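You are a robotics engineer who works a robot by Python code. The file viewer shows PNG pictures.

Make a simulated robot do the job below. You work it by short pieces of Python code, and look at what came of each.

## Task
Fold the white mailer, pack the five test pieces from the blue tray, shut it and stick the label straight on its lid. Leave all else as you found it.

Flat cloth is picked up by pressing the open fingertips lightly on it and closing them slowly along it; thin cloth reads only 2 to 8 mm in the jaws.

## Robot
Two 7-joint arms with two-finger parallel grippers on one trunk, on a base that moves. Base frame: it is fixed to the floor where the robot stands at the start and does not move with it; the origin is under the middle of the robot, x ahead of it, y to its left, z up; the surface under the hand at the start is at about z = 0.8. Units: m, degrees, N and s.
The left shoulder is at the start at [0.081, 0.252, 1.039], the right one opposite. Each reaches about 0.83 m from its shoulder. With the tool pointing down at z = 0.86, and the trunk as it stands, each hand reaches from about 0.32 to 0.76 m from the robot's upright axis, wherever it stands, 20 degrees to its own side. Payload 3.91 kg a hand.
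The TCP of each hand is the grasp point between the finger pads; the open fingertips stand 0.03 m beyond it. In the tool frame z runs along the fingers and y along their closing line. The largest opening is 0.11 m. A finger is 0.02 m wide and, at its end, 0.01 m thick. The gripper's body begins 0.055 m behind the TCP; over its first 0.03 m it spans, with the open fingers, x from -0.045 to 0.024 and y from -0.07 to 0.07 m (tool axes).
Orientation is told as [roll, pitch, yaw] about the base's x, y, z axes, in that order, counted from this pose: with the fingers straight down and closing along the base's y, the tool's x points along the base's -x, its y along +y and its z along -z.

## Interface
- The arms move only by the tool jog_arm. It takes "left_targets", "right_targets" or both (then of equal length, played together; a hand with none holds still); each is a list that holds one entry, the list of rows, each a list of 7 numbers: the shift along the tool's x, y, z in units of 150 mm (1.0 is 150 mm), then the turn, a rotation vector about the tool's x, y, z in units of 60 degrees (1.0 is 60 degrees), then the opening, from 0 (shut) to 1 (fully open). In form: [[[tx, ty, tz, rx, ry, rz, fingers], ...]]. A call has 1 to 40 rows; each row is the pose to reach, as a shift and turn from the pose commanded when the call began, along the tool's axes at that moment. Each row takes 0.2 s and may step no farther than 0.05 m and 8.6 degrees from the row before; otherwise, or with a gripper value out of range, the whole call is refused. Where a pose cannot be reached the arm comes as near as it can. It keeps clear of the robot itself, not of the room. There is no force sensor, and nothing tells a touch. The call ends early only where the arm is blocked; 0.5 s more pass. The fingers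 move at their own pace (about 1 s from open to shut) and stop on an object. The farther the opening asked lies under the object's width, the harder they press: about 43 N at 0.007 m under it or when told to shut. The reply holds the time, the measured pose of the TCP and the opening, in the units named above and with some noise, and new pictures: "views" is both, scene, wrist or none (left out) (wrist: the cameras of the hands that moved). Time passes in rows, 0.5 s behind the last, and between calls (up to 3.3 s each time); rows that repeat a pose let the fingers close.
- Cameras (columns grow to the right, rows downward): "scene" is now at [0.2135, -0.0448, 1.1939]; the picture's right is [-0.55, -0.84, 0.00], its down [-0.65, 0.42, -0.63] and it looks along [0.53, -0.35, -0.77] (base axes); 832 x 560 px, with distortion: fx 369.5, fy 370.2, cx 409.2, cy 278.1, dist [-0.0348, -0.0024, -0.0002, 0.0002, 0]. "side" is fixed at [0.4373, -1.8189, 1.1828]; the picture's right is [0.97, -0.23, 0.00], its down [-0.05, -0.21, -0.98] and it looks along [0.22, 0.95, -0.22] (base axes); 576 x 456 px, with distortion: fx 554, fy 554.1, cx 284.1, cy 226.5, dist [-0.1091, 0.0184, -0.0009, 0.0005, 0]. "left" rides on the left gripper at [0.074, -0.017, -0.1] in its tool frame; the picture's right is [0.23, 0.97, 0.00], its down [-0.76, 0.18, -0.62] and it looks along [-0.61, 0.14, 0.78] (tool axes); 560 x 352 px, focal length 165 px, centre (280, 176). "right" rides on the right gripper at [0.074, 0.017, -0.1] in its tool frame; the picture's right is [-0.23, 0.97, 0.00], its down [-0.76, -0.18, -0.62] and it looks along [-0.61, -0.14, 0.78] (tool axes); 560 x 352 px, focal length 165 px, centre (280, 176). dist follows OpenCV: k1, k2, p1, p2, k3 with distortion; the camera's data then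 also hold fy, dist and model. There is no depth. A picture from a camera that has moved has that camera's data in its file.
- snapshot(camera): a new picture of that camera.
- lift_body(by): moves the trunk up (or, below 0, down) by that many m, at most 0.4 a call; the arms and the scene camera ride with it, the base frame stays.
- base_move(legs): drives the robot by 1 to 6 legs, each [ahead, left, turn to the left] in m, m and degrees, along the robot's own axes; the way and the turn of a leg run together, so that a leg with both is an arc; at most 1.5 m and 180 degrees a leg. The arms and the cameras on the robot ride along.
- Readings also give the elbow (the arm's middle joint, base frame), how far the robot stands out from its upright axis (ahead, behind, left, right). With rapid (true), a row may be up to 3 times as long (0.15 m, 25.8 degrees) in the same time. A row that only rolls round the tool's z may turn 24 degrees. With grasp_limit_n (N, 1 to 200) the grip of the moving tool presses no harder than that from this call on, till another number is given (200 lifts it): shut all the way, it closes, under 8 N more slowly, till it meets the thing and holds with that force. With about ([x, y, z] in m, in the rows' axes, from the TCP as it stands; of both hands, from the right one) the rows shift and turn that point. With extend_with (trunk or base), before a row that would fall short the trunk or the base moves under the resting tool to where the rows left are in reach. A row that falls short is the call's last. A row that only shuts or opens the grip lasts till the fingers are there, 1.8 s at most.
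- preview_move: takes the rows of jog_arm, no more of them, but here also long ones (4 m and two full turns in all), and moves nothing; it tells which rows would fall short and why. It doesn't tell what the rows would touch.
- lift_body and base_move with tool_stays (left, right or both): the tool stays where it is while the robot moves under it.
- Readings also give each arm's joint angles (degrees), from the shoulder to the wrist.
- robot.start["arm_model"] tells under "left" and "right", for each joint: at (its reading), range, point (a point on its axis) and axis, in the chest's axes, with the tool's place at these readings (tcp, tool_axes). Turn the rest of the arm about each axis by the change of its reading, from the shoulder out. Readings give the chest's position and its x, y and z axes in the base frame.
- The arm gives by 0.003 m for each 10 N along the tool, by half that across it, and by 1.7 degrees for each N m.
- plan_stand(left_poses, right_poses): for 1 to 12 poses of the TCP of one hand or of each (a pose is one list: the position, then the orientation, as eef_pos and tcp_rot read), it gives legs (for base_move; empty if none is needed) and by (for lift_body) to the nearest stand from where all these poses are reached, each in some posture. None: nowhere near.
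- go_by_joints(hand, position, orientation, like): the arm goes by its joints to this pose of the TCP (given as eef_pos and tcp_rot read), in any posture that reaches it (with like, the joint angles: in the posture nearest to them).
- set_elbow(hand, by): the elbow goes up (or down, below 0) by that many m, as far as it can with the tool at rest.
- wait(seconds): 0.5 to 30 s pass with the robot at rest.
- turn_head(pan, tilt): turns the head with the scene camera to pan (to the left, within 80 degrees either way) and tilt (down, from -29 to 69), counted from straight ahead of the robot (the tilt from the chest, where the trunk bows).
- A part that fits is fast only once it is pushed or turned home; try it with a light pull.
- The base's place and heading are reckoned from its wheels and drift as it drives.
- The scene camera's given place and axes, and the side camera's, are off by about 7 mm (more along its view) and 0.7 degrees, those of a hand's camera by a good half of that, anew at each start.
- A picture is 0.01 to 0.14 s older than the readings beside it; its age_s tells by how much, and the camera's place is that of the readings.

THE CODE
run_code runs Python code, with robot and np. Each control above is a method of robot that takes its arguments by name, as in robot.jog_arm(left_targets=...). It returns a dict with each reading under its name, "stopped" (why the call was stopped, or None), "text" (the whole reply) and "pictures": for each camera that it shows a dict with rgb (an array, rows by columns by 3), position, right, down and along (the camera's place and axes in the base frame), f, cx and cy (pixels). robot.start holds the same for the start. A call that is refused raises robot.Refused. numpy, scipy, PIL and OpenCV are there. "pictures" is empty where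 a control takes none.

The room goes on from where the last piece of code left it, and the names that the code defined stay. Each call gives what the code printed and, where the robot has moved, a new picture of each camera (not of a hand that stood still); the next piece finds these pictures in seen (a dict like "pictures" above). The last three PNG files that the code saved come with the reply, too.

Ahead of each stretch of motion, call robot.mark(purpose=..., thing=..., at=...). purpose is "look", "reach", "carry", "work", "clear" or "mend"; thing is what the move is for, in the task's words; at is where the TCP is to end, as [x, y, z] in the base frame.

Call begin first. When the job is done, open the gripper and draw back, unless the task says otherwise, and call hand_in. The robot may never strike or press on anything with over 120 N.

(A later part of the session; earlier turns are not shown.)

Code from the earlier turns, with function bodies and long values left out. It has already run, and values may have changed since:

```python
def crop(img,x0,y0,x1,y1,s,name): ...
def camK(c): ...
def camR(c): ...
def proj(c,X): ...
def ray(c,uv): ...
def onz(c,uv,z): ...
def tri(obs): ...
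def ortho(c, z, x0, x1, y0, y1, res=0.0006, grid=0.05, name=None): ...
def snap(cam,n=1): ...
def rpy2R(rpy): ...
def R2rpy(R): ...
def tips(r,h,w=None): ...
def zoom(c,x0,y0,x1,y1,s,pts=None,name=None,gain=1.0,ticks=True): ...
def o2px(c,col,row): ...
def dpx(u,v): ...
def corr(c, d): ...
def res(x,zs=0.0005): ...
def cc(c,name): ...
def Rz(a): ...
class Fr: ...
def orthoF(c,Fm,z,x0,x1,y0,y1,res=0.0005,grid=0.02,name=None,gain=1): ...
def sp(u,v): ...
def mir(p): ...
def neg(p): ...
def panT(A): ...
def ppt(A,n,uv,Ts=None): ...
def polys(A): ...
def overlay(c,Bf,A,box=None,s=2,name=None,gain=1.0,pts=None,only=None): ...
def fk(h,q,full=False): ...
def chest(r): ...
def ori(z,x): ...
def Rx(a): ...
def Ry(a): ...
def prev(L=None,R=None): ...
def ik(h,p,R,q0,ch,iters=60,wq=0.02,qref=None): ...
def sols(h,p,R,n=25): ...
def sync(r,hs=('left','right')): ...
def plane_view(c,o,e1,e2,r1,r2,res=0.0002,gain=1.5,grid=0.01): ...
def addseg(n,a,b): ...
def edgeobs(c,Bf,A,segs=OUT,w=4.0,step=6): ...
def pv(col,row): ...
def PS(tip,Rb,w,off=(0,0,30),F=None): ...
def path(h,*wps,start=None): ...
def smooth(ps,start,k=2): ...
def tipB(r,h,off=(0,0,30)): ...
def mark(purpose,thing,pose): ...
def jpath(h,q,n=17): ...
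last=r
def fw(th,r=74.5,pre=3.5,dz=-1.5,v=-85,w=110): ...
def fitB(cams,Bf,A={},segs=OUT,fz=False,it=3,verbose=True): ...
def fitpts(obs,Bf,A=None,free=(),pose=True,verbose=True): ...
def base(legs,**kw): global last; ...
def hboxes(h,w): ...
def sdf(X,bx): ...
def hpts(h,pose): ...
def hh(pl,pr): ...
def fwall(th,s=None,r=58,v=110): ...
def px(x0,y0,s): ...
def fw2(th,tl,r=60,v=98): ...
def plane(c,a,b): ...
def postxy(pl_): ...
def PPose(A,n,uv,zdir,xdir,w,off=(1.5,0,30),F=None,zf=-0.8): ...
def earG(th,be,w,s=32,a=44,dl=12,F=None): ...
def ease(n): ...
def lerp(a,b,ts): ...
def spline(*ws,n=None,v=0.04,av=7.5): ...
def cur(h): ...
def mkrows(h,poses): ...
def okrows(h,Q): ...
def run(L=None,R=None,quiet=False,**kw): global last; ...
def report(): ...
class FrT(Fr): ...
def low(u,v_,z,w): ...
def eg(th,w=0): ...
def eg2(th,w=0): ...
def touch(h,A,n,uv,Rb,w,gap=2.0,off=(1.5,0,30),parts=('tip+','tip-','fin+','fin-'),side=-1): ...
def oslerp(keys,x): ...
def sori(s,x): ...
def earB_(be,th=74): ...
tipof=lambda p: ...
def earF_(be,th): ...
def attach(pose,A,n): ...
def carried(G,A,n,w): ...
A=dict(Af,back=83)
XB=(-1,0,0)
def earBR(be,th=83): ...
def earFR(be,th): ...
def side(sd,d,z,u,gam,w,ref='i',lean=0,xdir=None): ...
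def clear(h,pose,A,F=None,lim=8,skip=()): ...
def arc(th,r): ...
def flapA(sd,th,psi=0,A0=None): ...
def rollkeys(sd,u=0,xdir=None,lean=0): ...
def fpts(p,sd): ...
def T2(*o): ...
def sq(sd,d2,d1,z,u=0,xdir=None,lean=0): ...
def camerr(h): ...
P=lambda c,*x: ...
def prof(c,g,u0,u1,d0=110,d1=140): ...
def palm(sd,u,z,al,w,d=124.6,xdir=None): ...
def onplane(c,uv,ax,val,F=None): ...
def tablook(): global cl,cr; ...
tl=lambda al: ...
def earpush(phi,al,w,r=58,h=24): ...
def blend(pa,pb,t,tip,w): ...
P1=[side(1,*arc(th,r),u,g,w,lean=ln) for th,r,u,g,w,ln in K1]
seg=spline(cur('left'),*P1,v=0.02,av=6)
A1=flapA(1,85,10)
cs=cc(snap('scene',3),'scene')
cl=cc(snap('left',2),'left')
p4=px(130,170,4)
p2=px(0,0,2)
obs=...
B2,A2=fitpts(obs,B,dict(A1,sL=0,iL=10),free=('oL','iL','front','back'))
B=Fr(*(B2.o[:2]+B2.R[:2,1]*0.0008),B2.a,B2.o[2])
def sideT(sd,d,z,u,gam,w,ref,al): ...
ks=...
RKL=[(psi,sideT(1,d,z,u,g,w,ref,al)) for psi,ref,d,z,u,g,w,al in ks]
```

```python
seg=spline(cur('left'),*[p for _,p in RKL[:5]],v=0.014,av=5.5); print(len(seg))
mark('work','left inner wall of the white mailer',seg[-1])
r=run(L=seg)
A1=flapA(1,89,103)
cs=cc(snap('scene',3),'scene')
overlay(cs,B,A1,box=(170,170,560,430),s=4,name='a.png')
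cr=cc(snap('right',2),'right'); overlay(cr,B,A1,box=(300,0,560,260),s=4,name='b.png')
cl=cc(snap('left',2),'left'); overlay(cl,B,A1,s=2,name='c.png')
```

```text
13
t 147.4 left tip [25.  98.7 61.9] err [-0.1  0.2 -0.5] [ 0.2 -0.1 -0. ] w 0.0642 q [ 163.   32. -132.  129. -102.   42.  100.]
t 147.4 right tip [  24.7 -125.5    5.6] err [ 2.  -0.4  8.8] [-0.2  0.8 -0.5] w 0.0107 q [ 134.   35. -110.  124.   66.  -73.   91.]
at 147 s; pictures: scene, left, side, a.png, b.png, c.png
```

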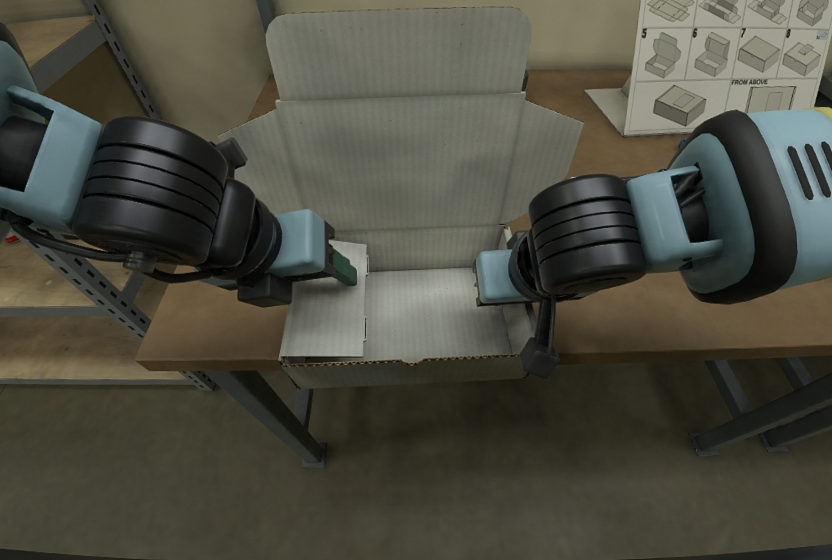

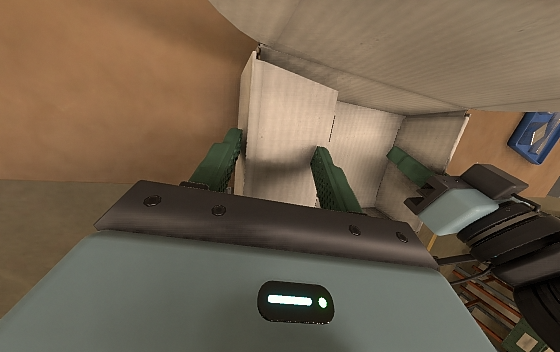

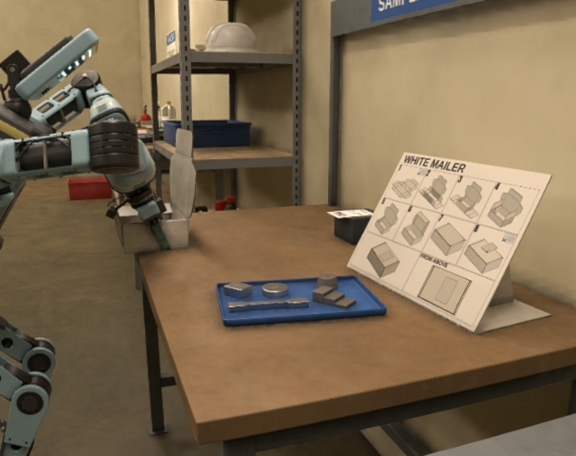

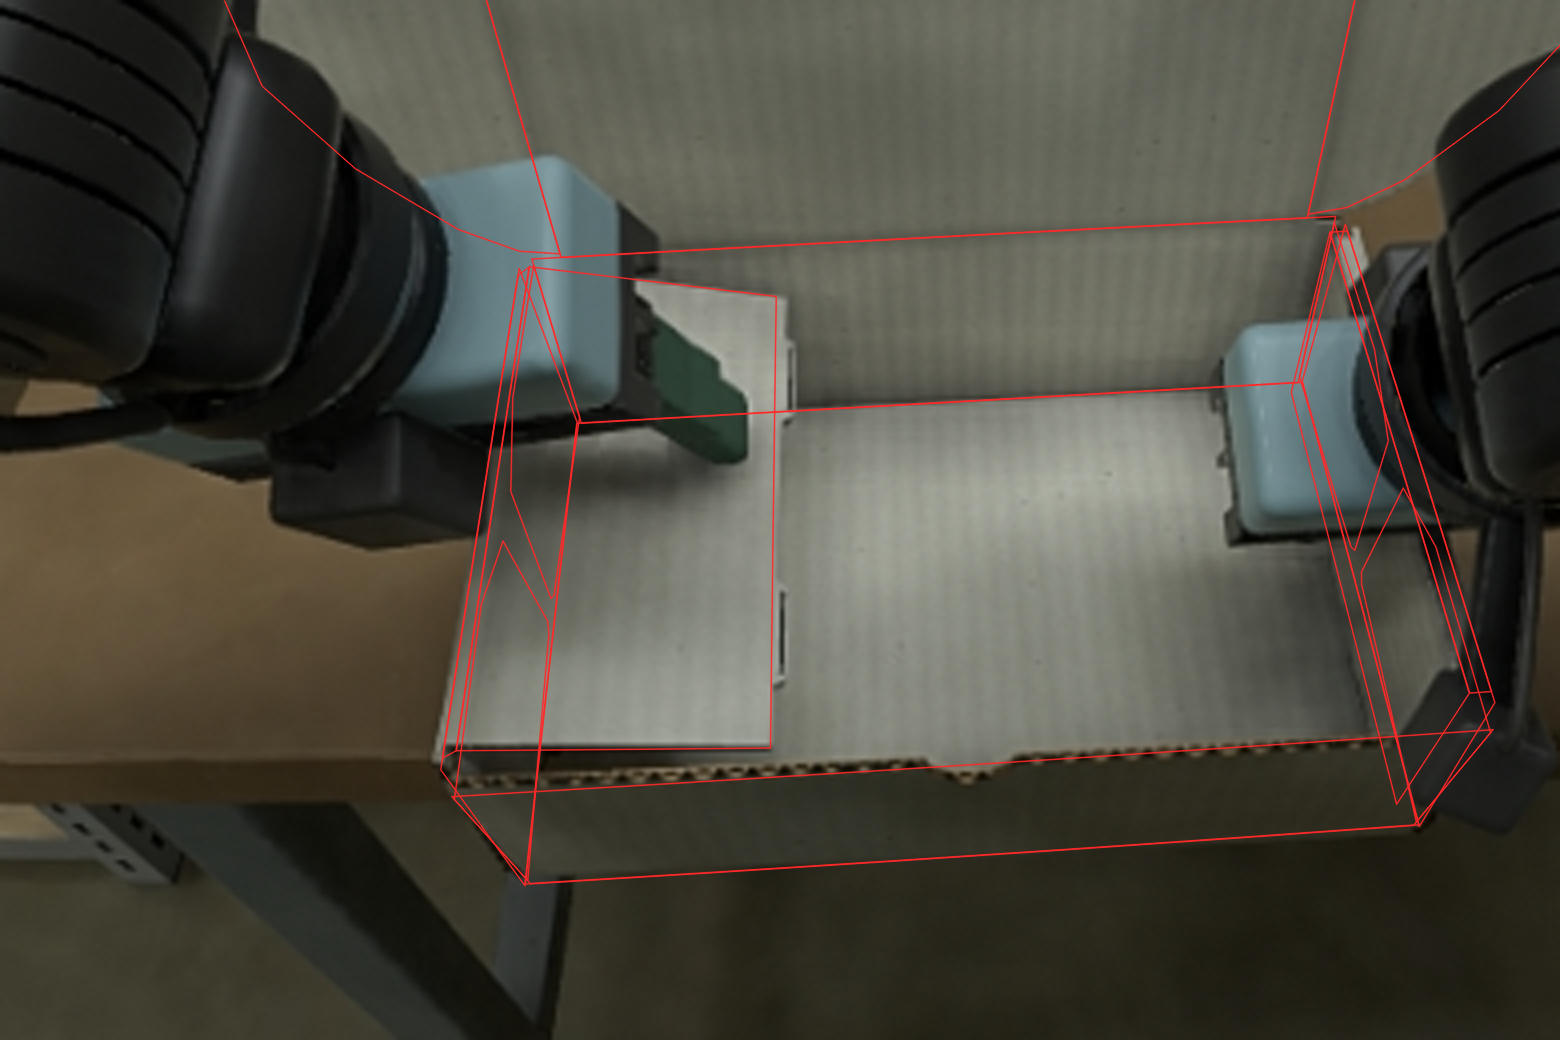

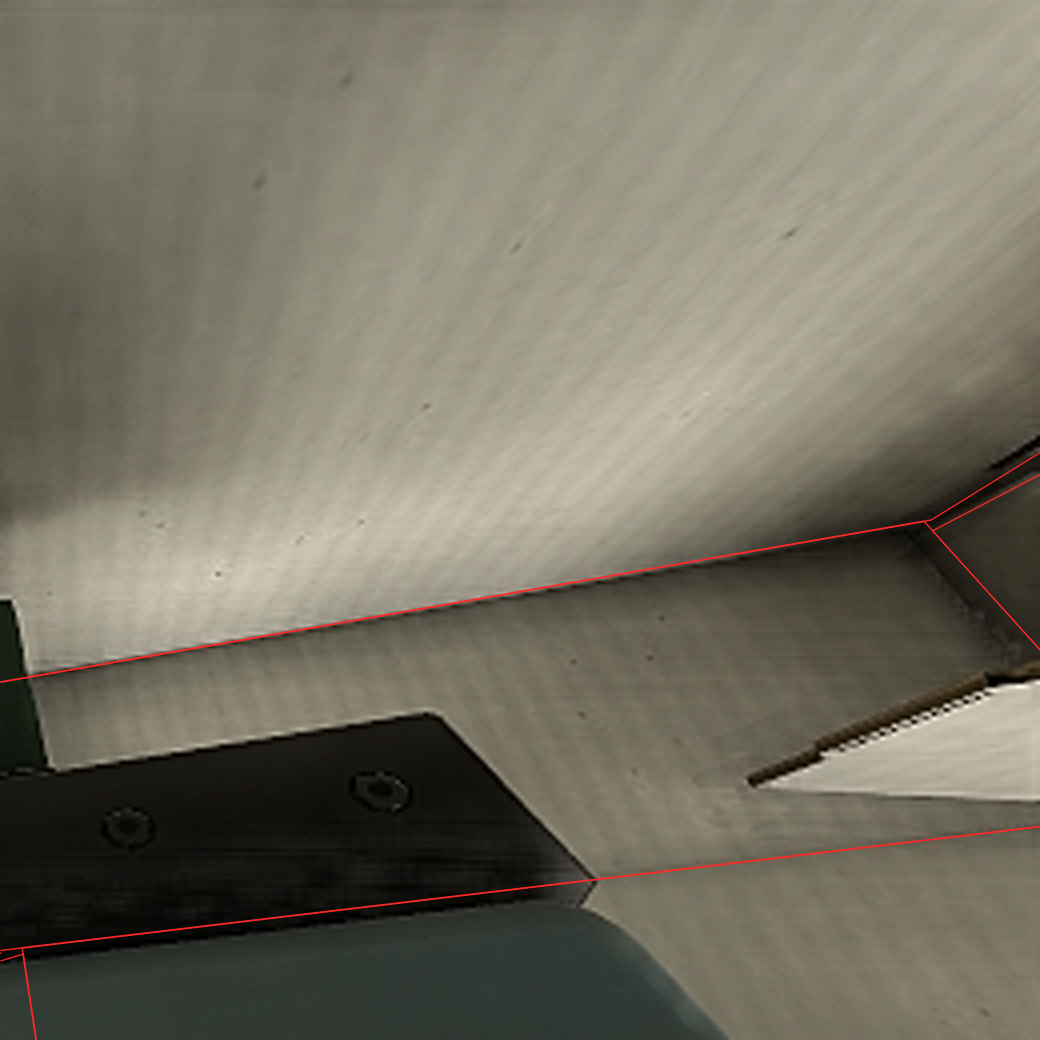

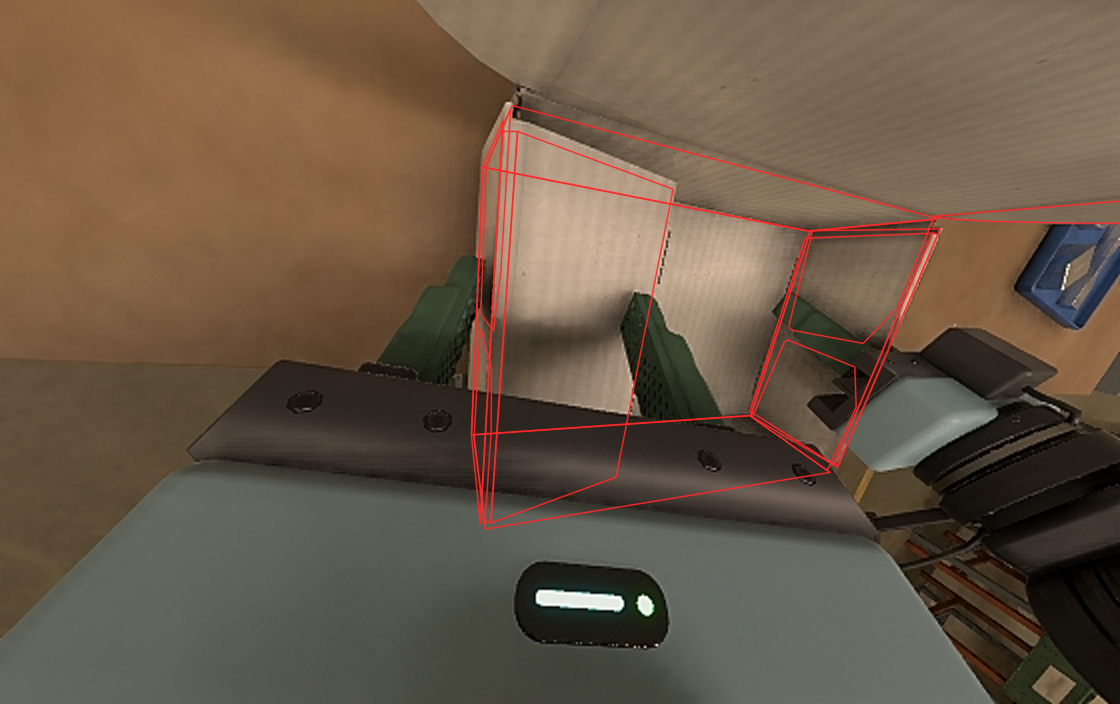

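```python
B=Fr(*(B.o[:2]+B.R[:2,0]*0.0018),B.a-0.7,B.o[2])
ks2=[(120,'ip',73,52,25,85,55.5,24),(140,'ip',84,36,25,90,44.5,24),(150,'ip',92,30,25,90,36.5,24)]
P2=[sideT(1,d,z,u,g,w,ref,al) for psi,ref,d,z,u,g,w,al in ks2]
seg=spline(cur('left'),*P2,v=0.005,av=2.5); print(len(seg))
mark('work','left inner wall of the white mailer',seg[-1])
r=run(L=seg)
print(camerr('left'))
A1=flapA(1,89,150)
cl=cc(snap('left',2),'left'); overlay(cl,B,A1,box=(160,0,480,220),s=4,name='c.png')
cr=cc(snap('right',2),'right'); overlay(cr,B,A1,box=(400,40,560,260),s=4,name='b.png')
print(camerr('left'))
```

```text
9
t 149.7 left tip [ 26.5 112.1  29.9] err [ 1.4  1.8 -0.1] [-0.  -0.2 -0. ] w 0.0354 q [ 148.   29. -120.  126. -108.   67.  104.]
t 149.7 right tip [  24.4 -125.2    5.6] err [ 2.  -0.4  8.8] [-0.2  0.8 -0.6] w 0.0106 q [ 134.   35. -110.  124.   66.  -73.   91.]
[-1.2  1.8  0.9]
[-1.2  1.8  0.9]
at 150 s; pictures: scene, left, side, c.png, b.png
```

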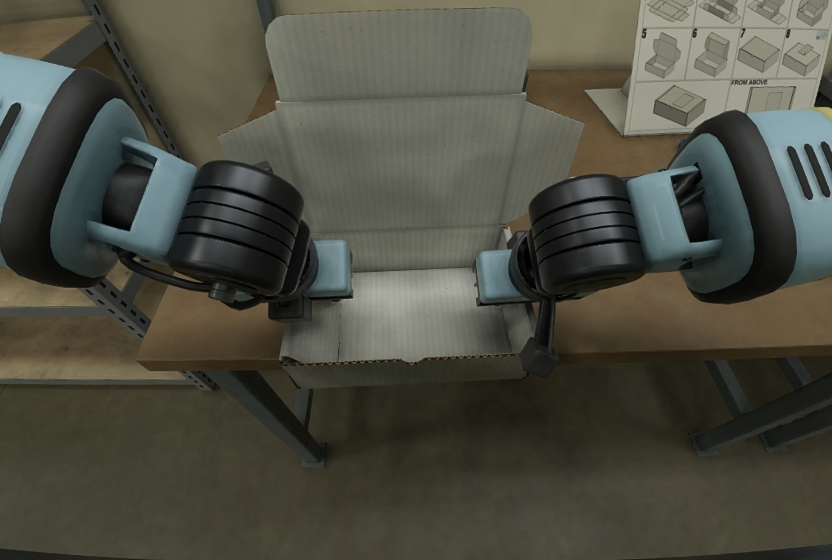

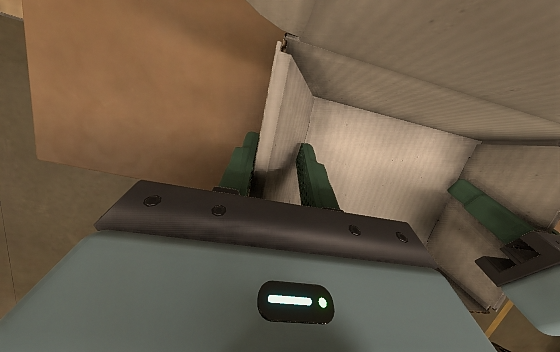

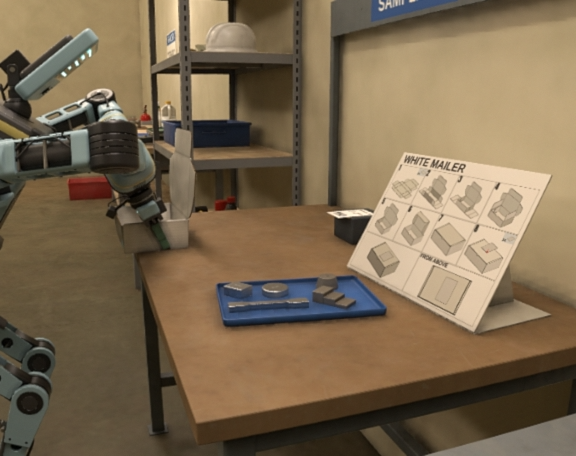

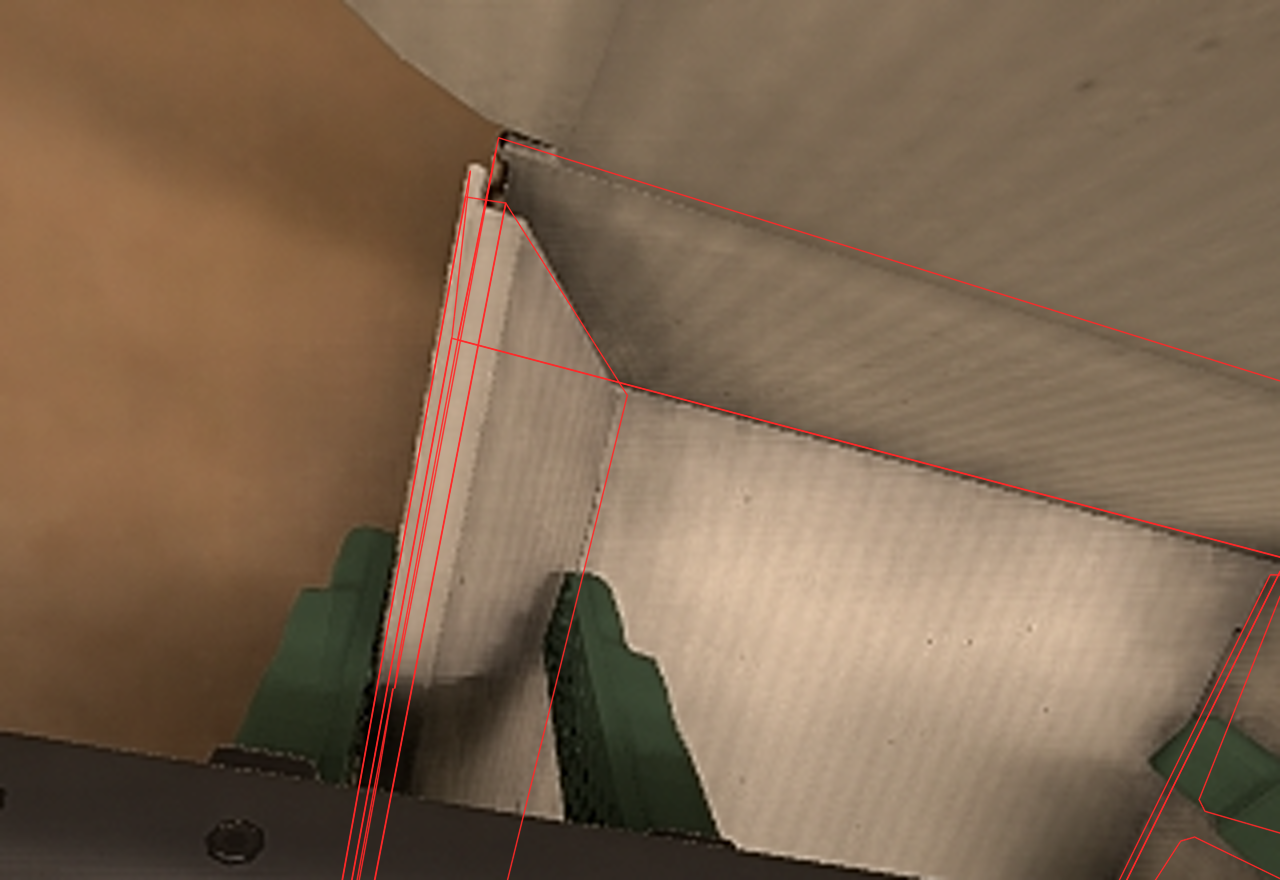

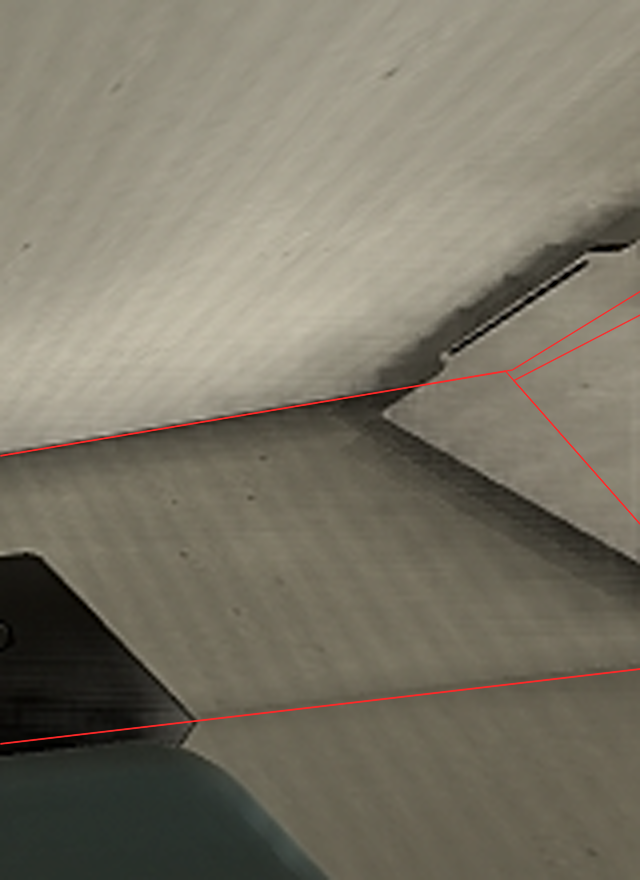

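```python
ks=[palm(1,25,z,24,128.3-d2,d=(128.3+d2)/2) for d2,z in[(96,27.5),(100,25),(104,23),(108,21),(112,19),(116,17),(119.5,15.5)]]
ks+=[palm(1,25,z,24,8.8,d=d) for z,d in[(13,125.5),(9,126.5),(5,127),(1,127),(-2,127)]]
mark('work','left inner wall of the white mailer',ks[-1])
r=run(L=ks)
def tablookL():
    global cl,cr
    cl=cc(snap('left',3),'left'); zoom(cl,190,0,400,200,6,name='c.png')
    cr=cc(snap('right',5),'right'); zoom(cr,480,70,560,190,11,name='b.png',gain=1.5)
    print(camerr('left'))
tablookL()
```

```text
t 152.7 left tip [ 25.6 123.9  13.9] err [ 0.4 -2.7 15.9] [-0.7 -0.4 -0.2] w 0.012 q [ 146.   31. -122.  128. -112.   66.  104.]
t 152.7 right tip [  23.4 -124.6    5.6] err [1.  0.1 8.8] [-0.   0.8 -0.5] w 0.0102 q [ 134.   35. -110.  124.   66.  -73.   91.]
[-1.4 -1.2 17.4]
at 153 s; pictures: scene, left, side, c.png, b.png
```

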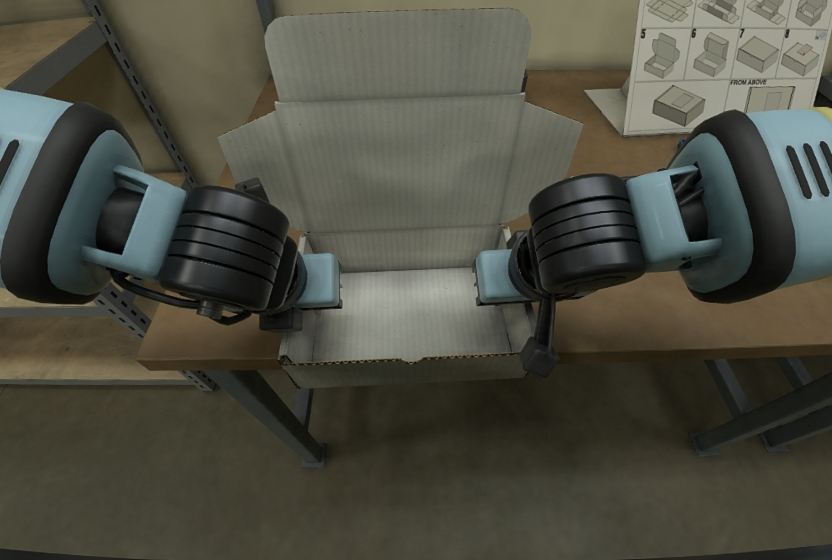

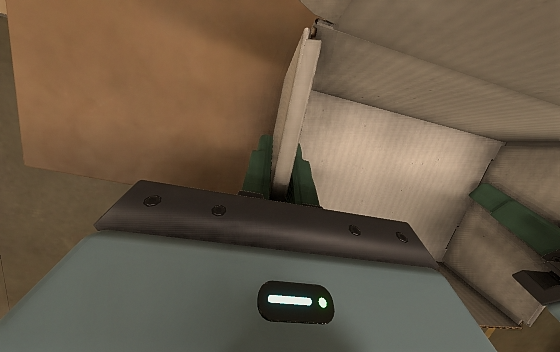

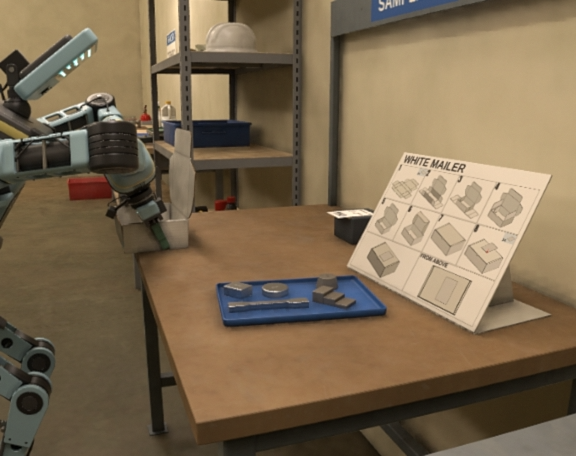

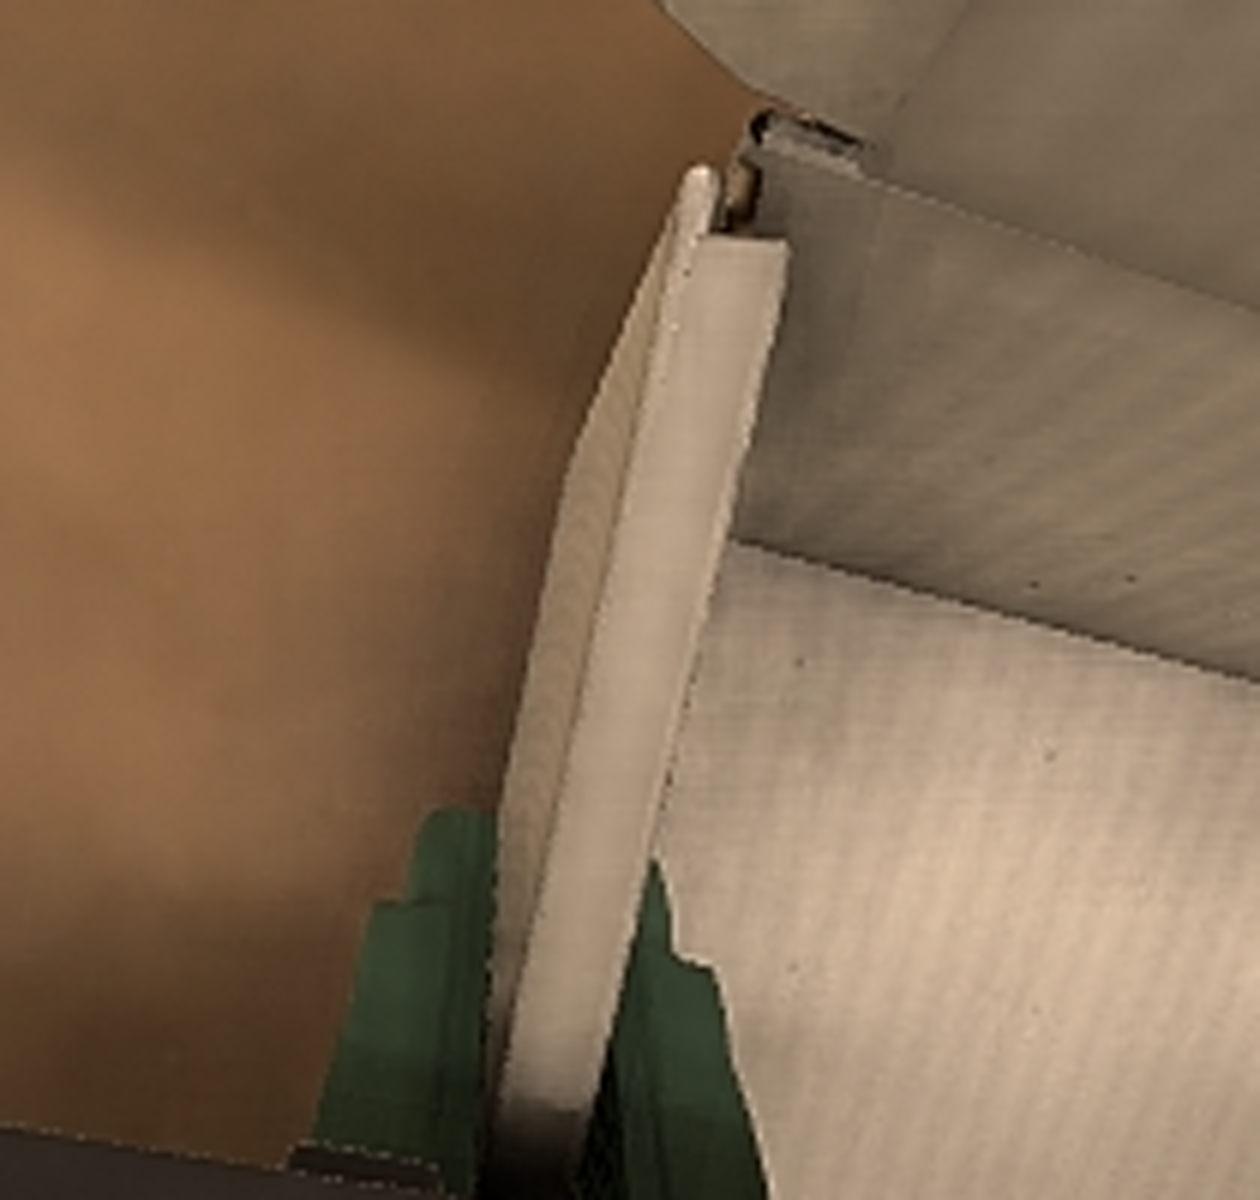

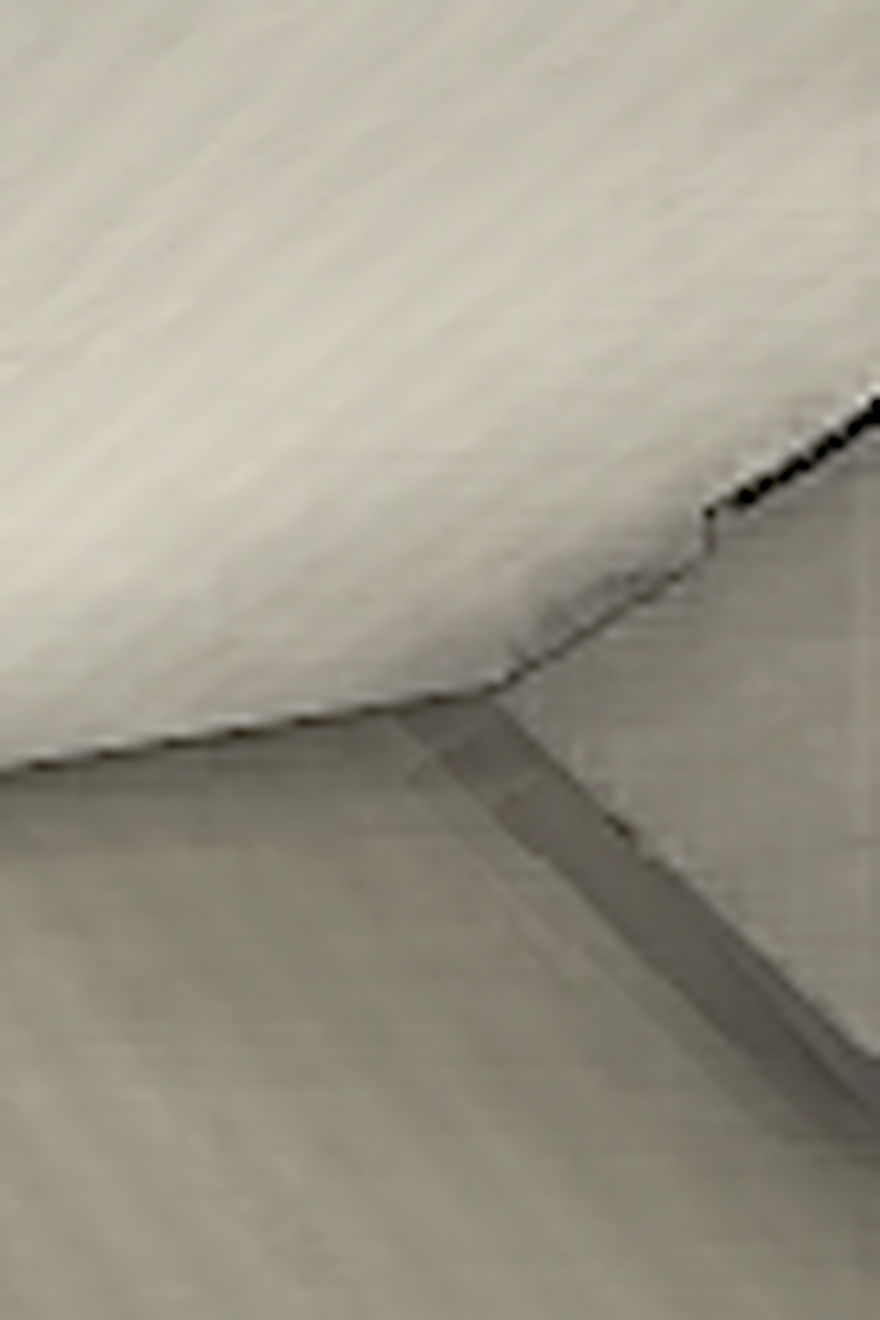

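```python
ks=[palm(1,25,z,24,w,d=d) for z,d,w in[(6,126,8.8),(13,125,5),(14,124.8,0)]]
mark('work','left inner wall of the white mailer',ks[-1])
r=run(L=ks)
tablookL()
cs=cc(snap('scene',5),'scene'); zoom(cs,270,290,350,395,12,name='a.png',gain=1.3)
```

```text
t 153.7 left tip [ 24.5 125.   12.9] err [-0.5  0.2 -1.1] [-0.  0. -0.] w 0.0087 q [ 147.   31. -122.  128. -110.   66.  104.]
t 153.7 right tip [  23.3 -124.2    5.6] err [1.  0.6 8.8] [-0.2  0.8 -0.3] w 0.0103 q [ 134.   35. -110.  125.   66.  -73.   91.]
[-1.3 -0.8  0. ]
at 154 s; pictures: scene, left, side, c.png, b.png, a.png
```

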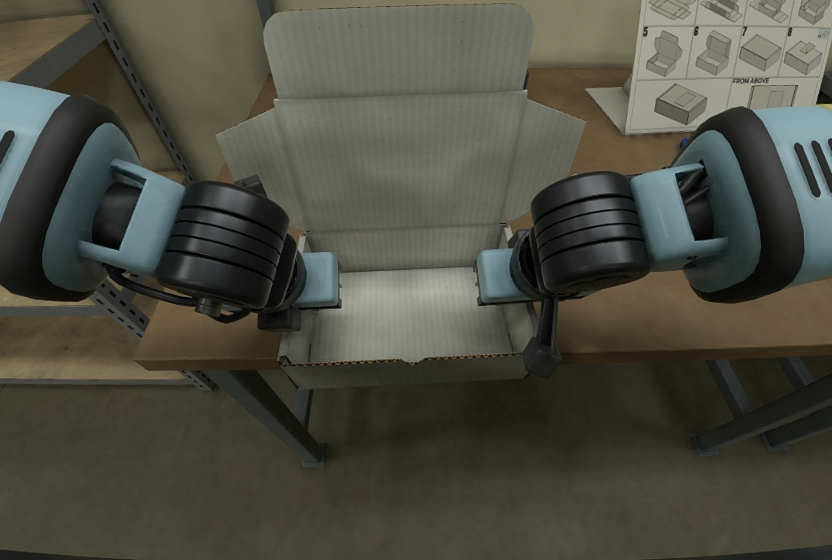

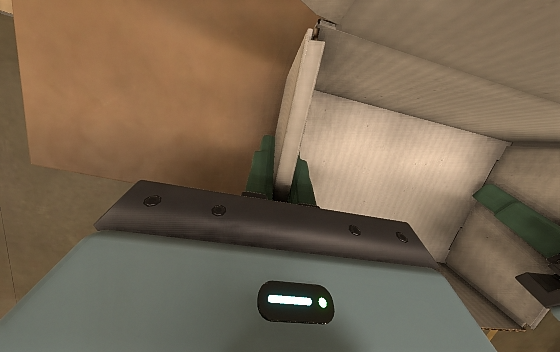

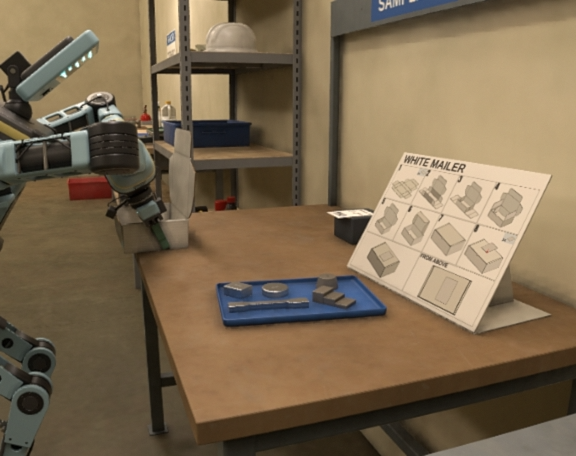

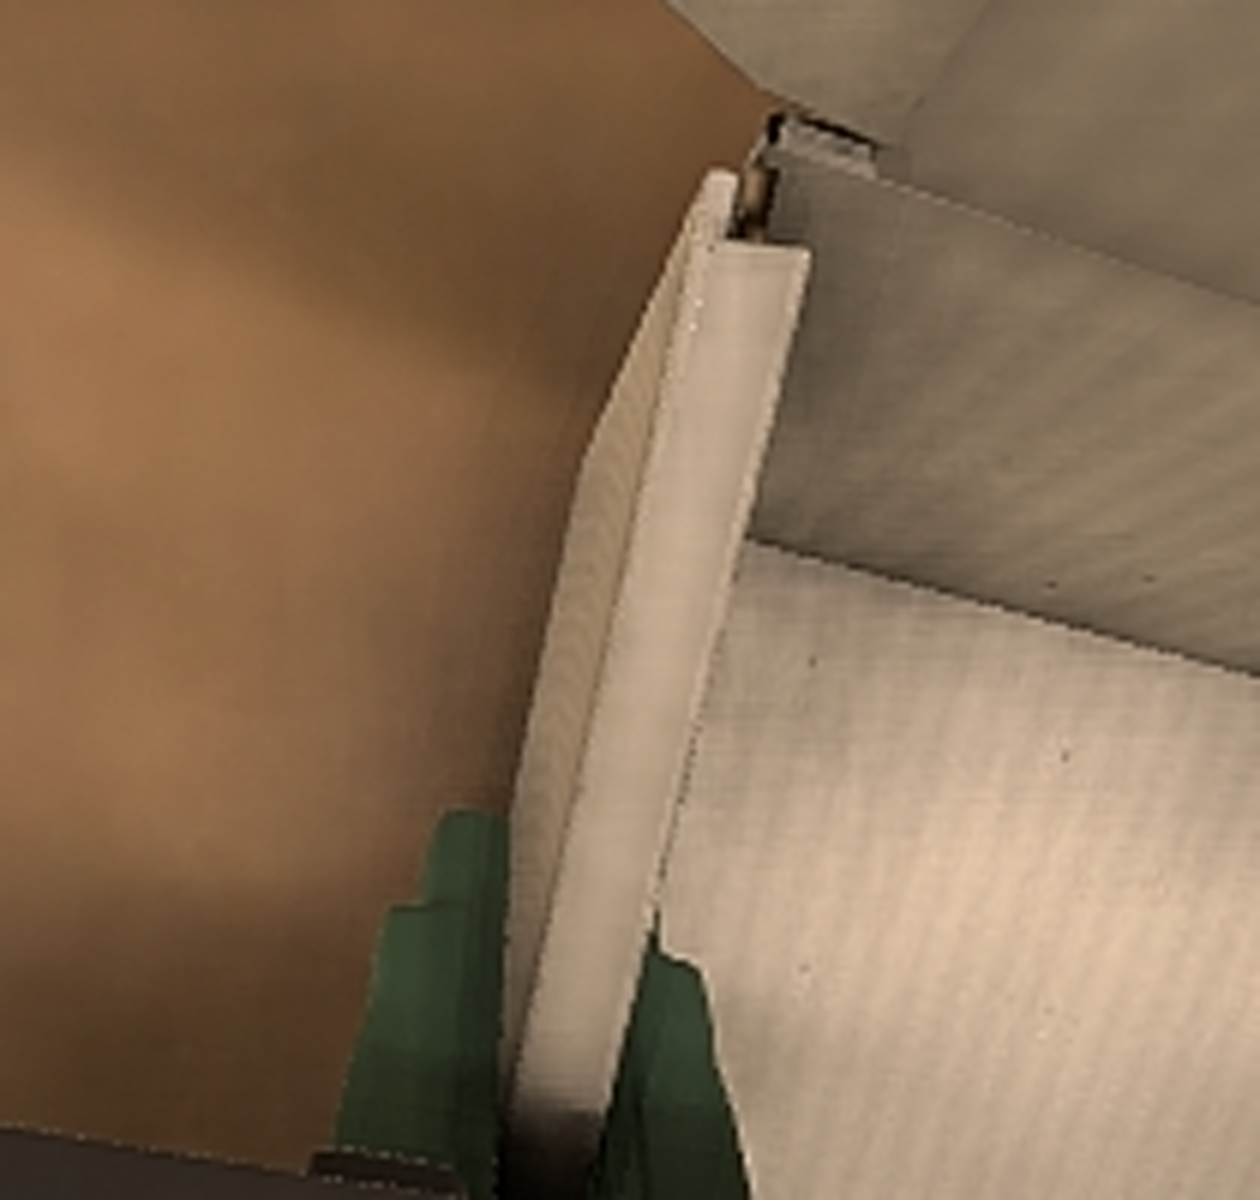

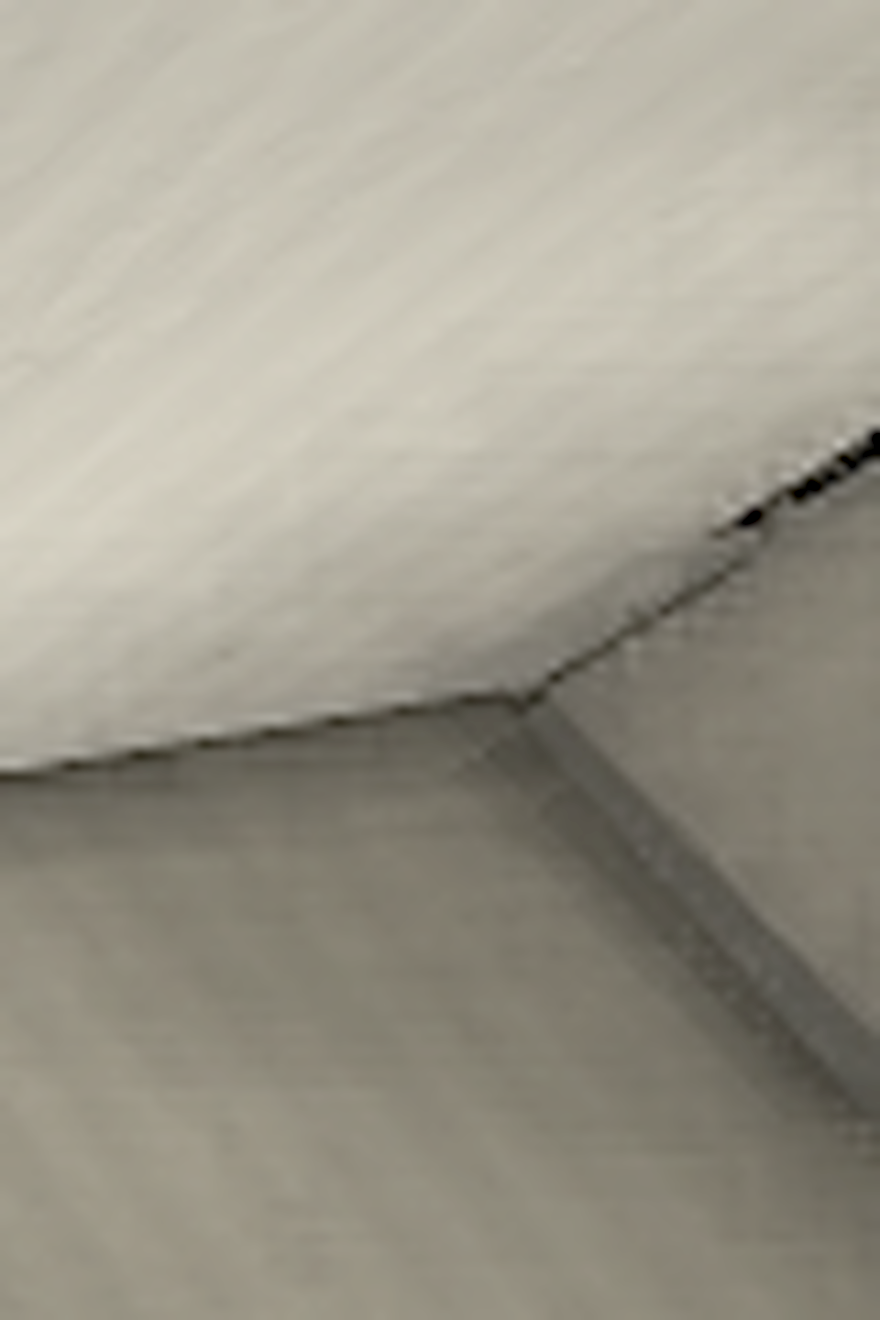

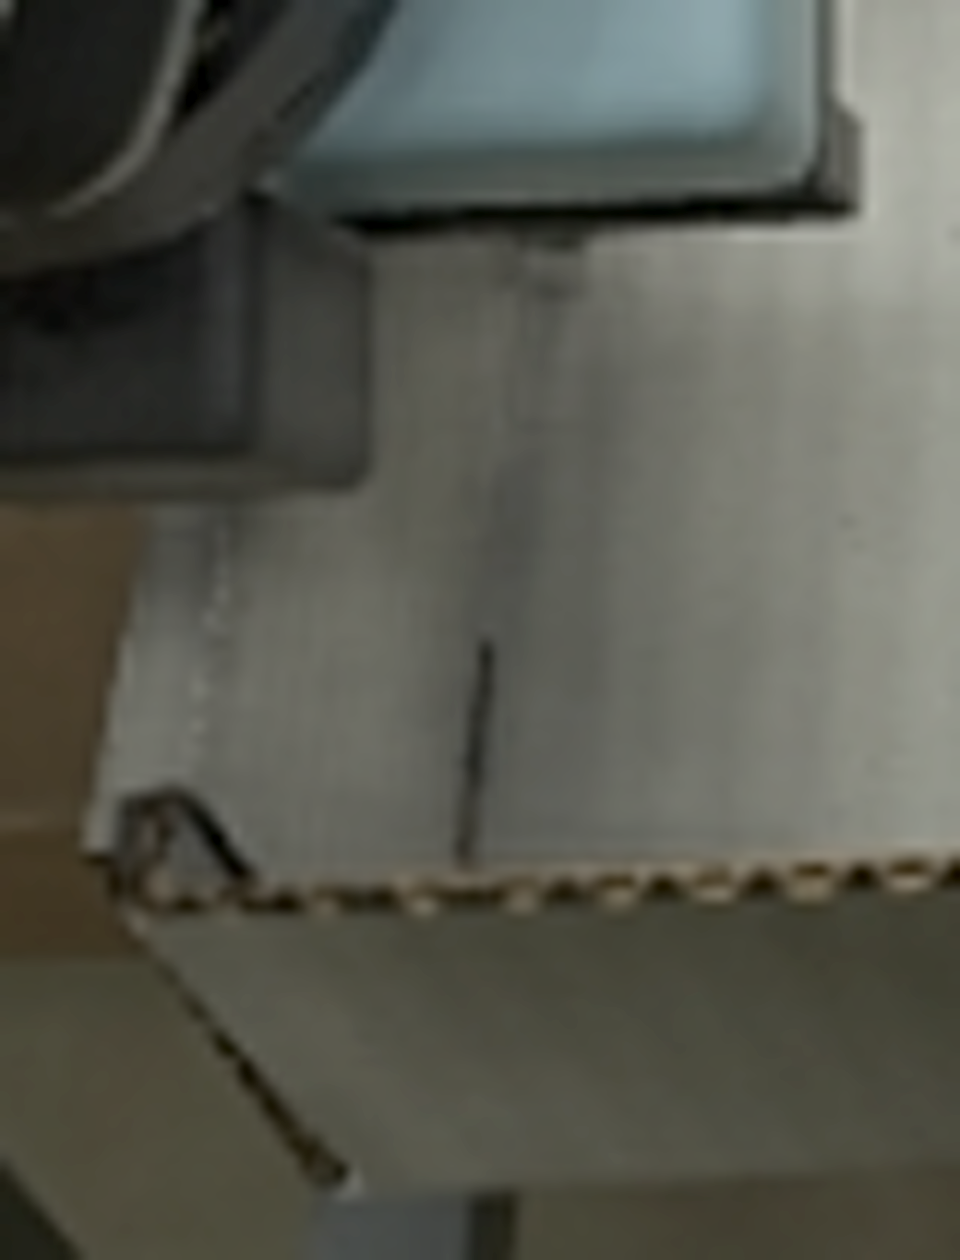

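```python
ks=[palm(1,25,z,24,w,d=d) for z,d,w in[(12,125.8,6),(10,126.6,10.5),(6,127,10.5),(2,127.3,10.5),(-3,127.3,10.5)]]
mark('work','left inner wall of the white mailer',ks[-1])
r=run(L=ks)
tablookL()
cs=cc(snap('scene',5),'scene'); zoom(cs,270,290,350,395,12,name='a.png',gain=1.3)
```

```text
t 155.0 left tip [ 21.5 124.6   8.1] err [-2.4 -2.6 11.6] [-0.3  2.2  0.1] w 0.0108 q [ 146.   31. -122.  126. -109.   65.  102.]
t 155.0 right tip [  23.4 -124.4    5.6] err [1.  0.4 8.8] [-0.1  0.8 -0.4] w 0.0103 q [ 134.   35. -110.  124.   66.  -73.   91.]
[ 1.4 -0.7 11.5]
at 155 s; pictures: scene, left, side, c.png, b.png, a.png
```

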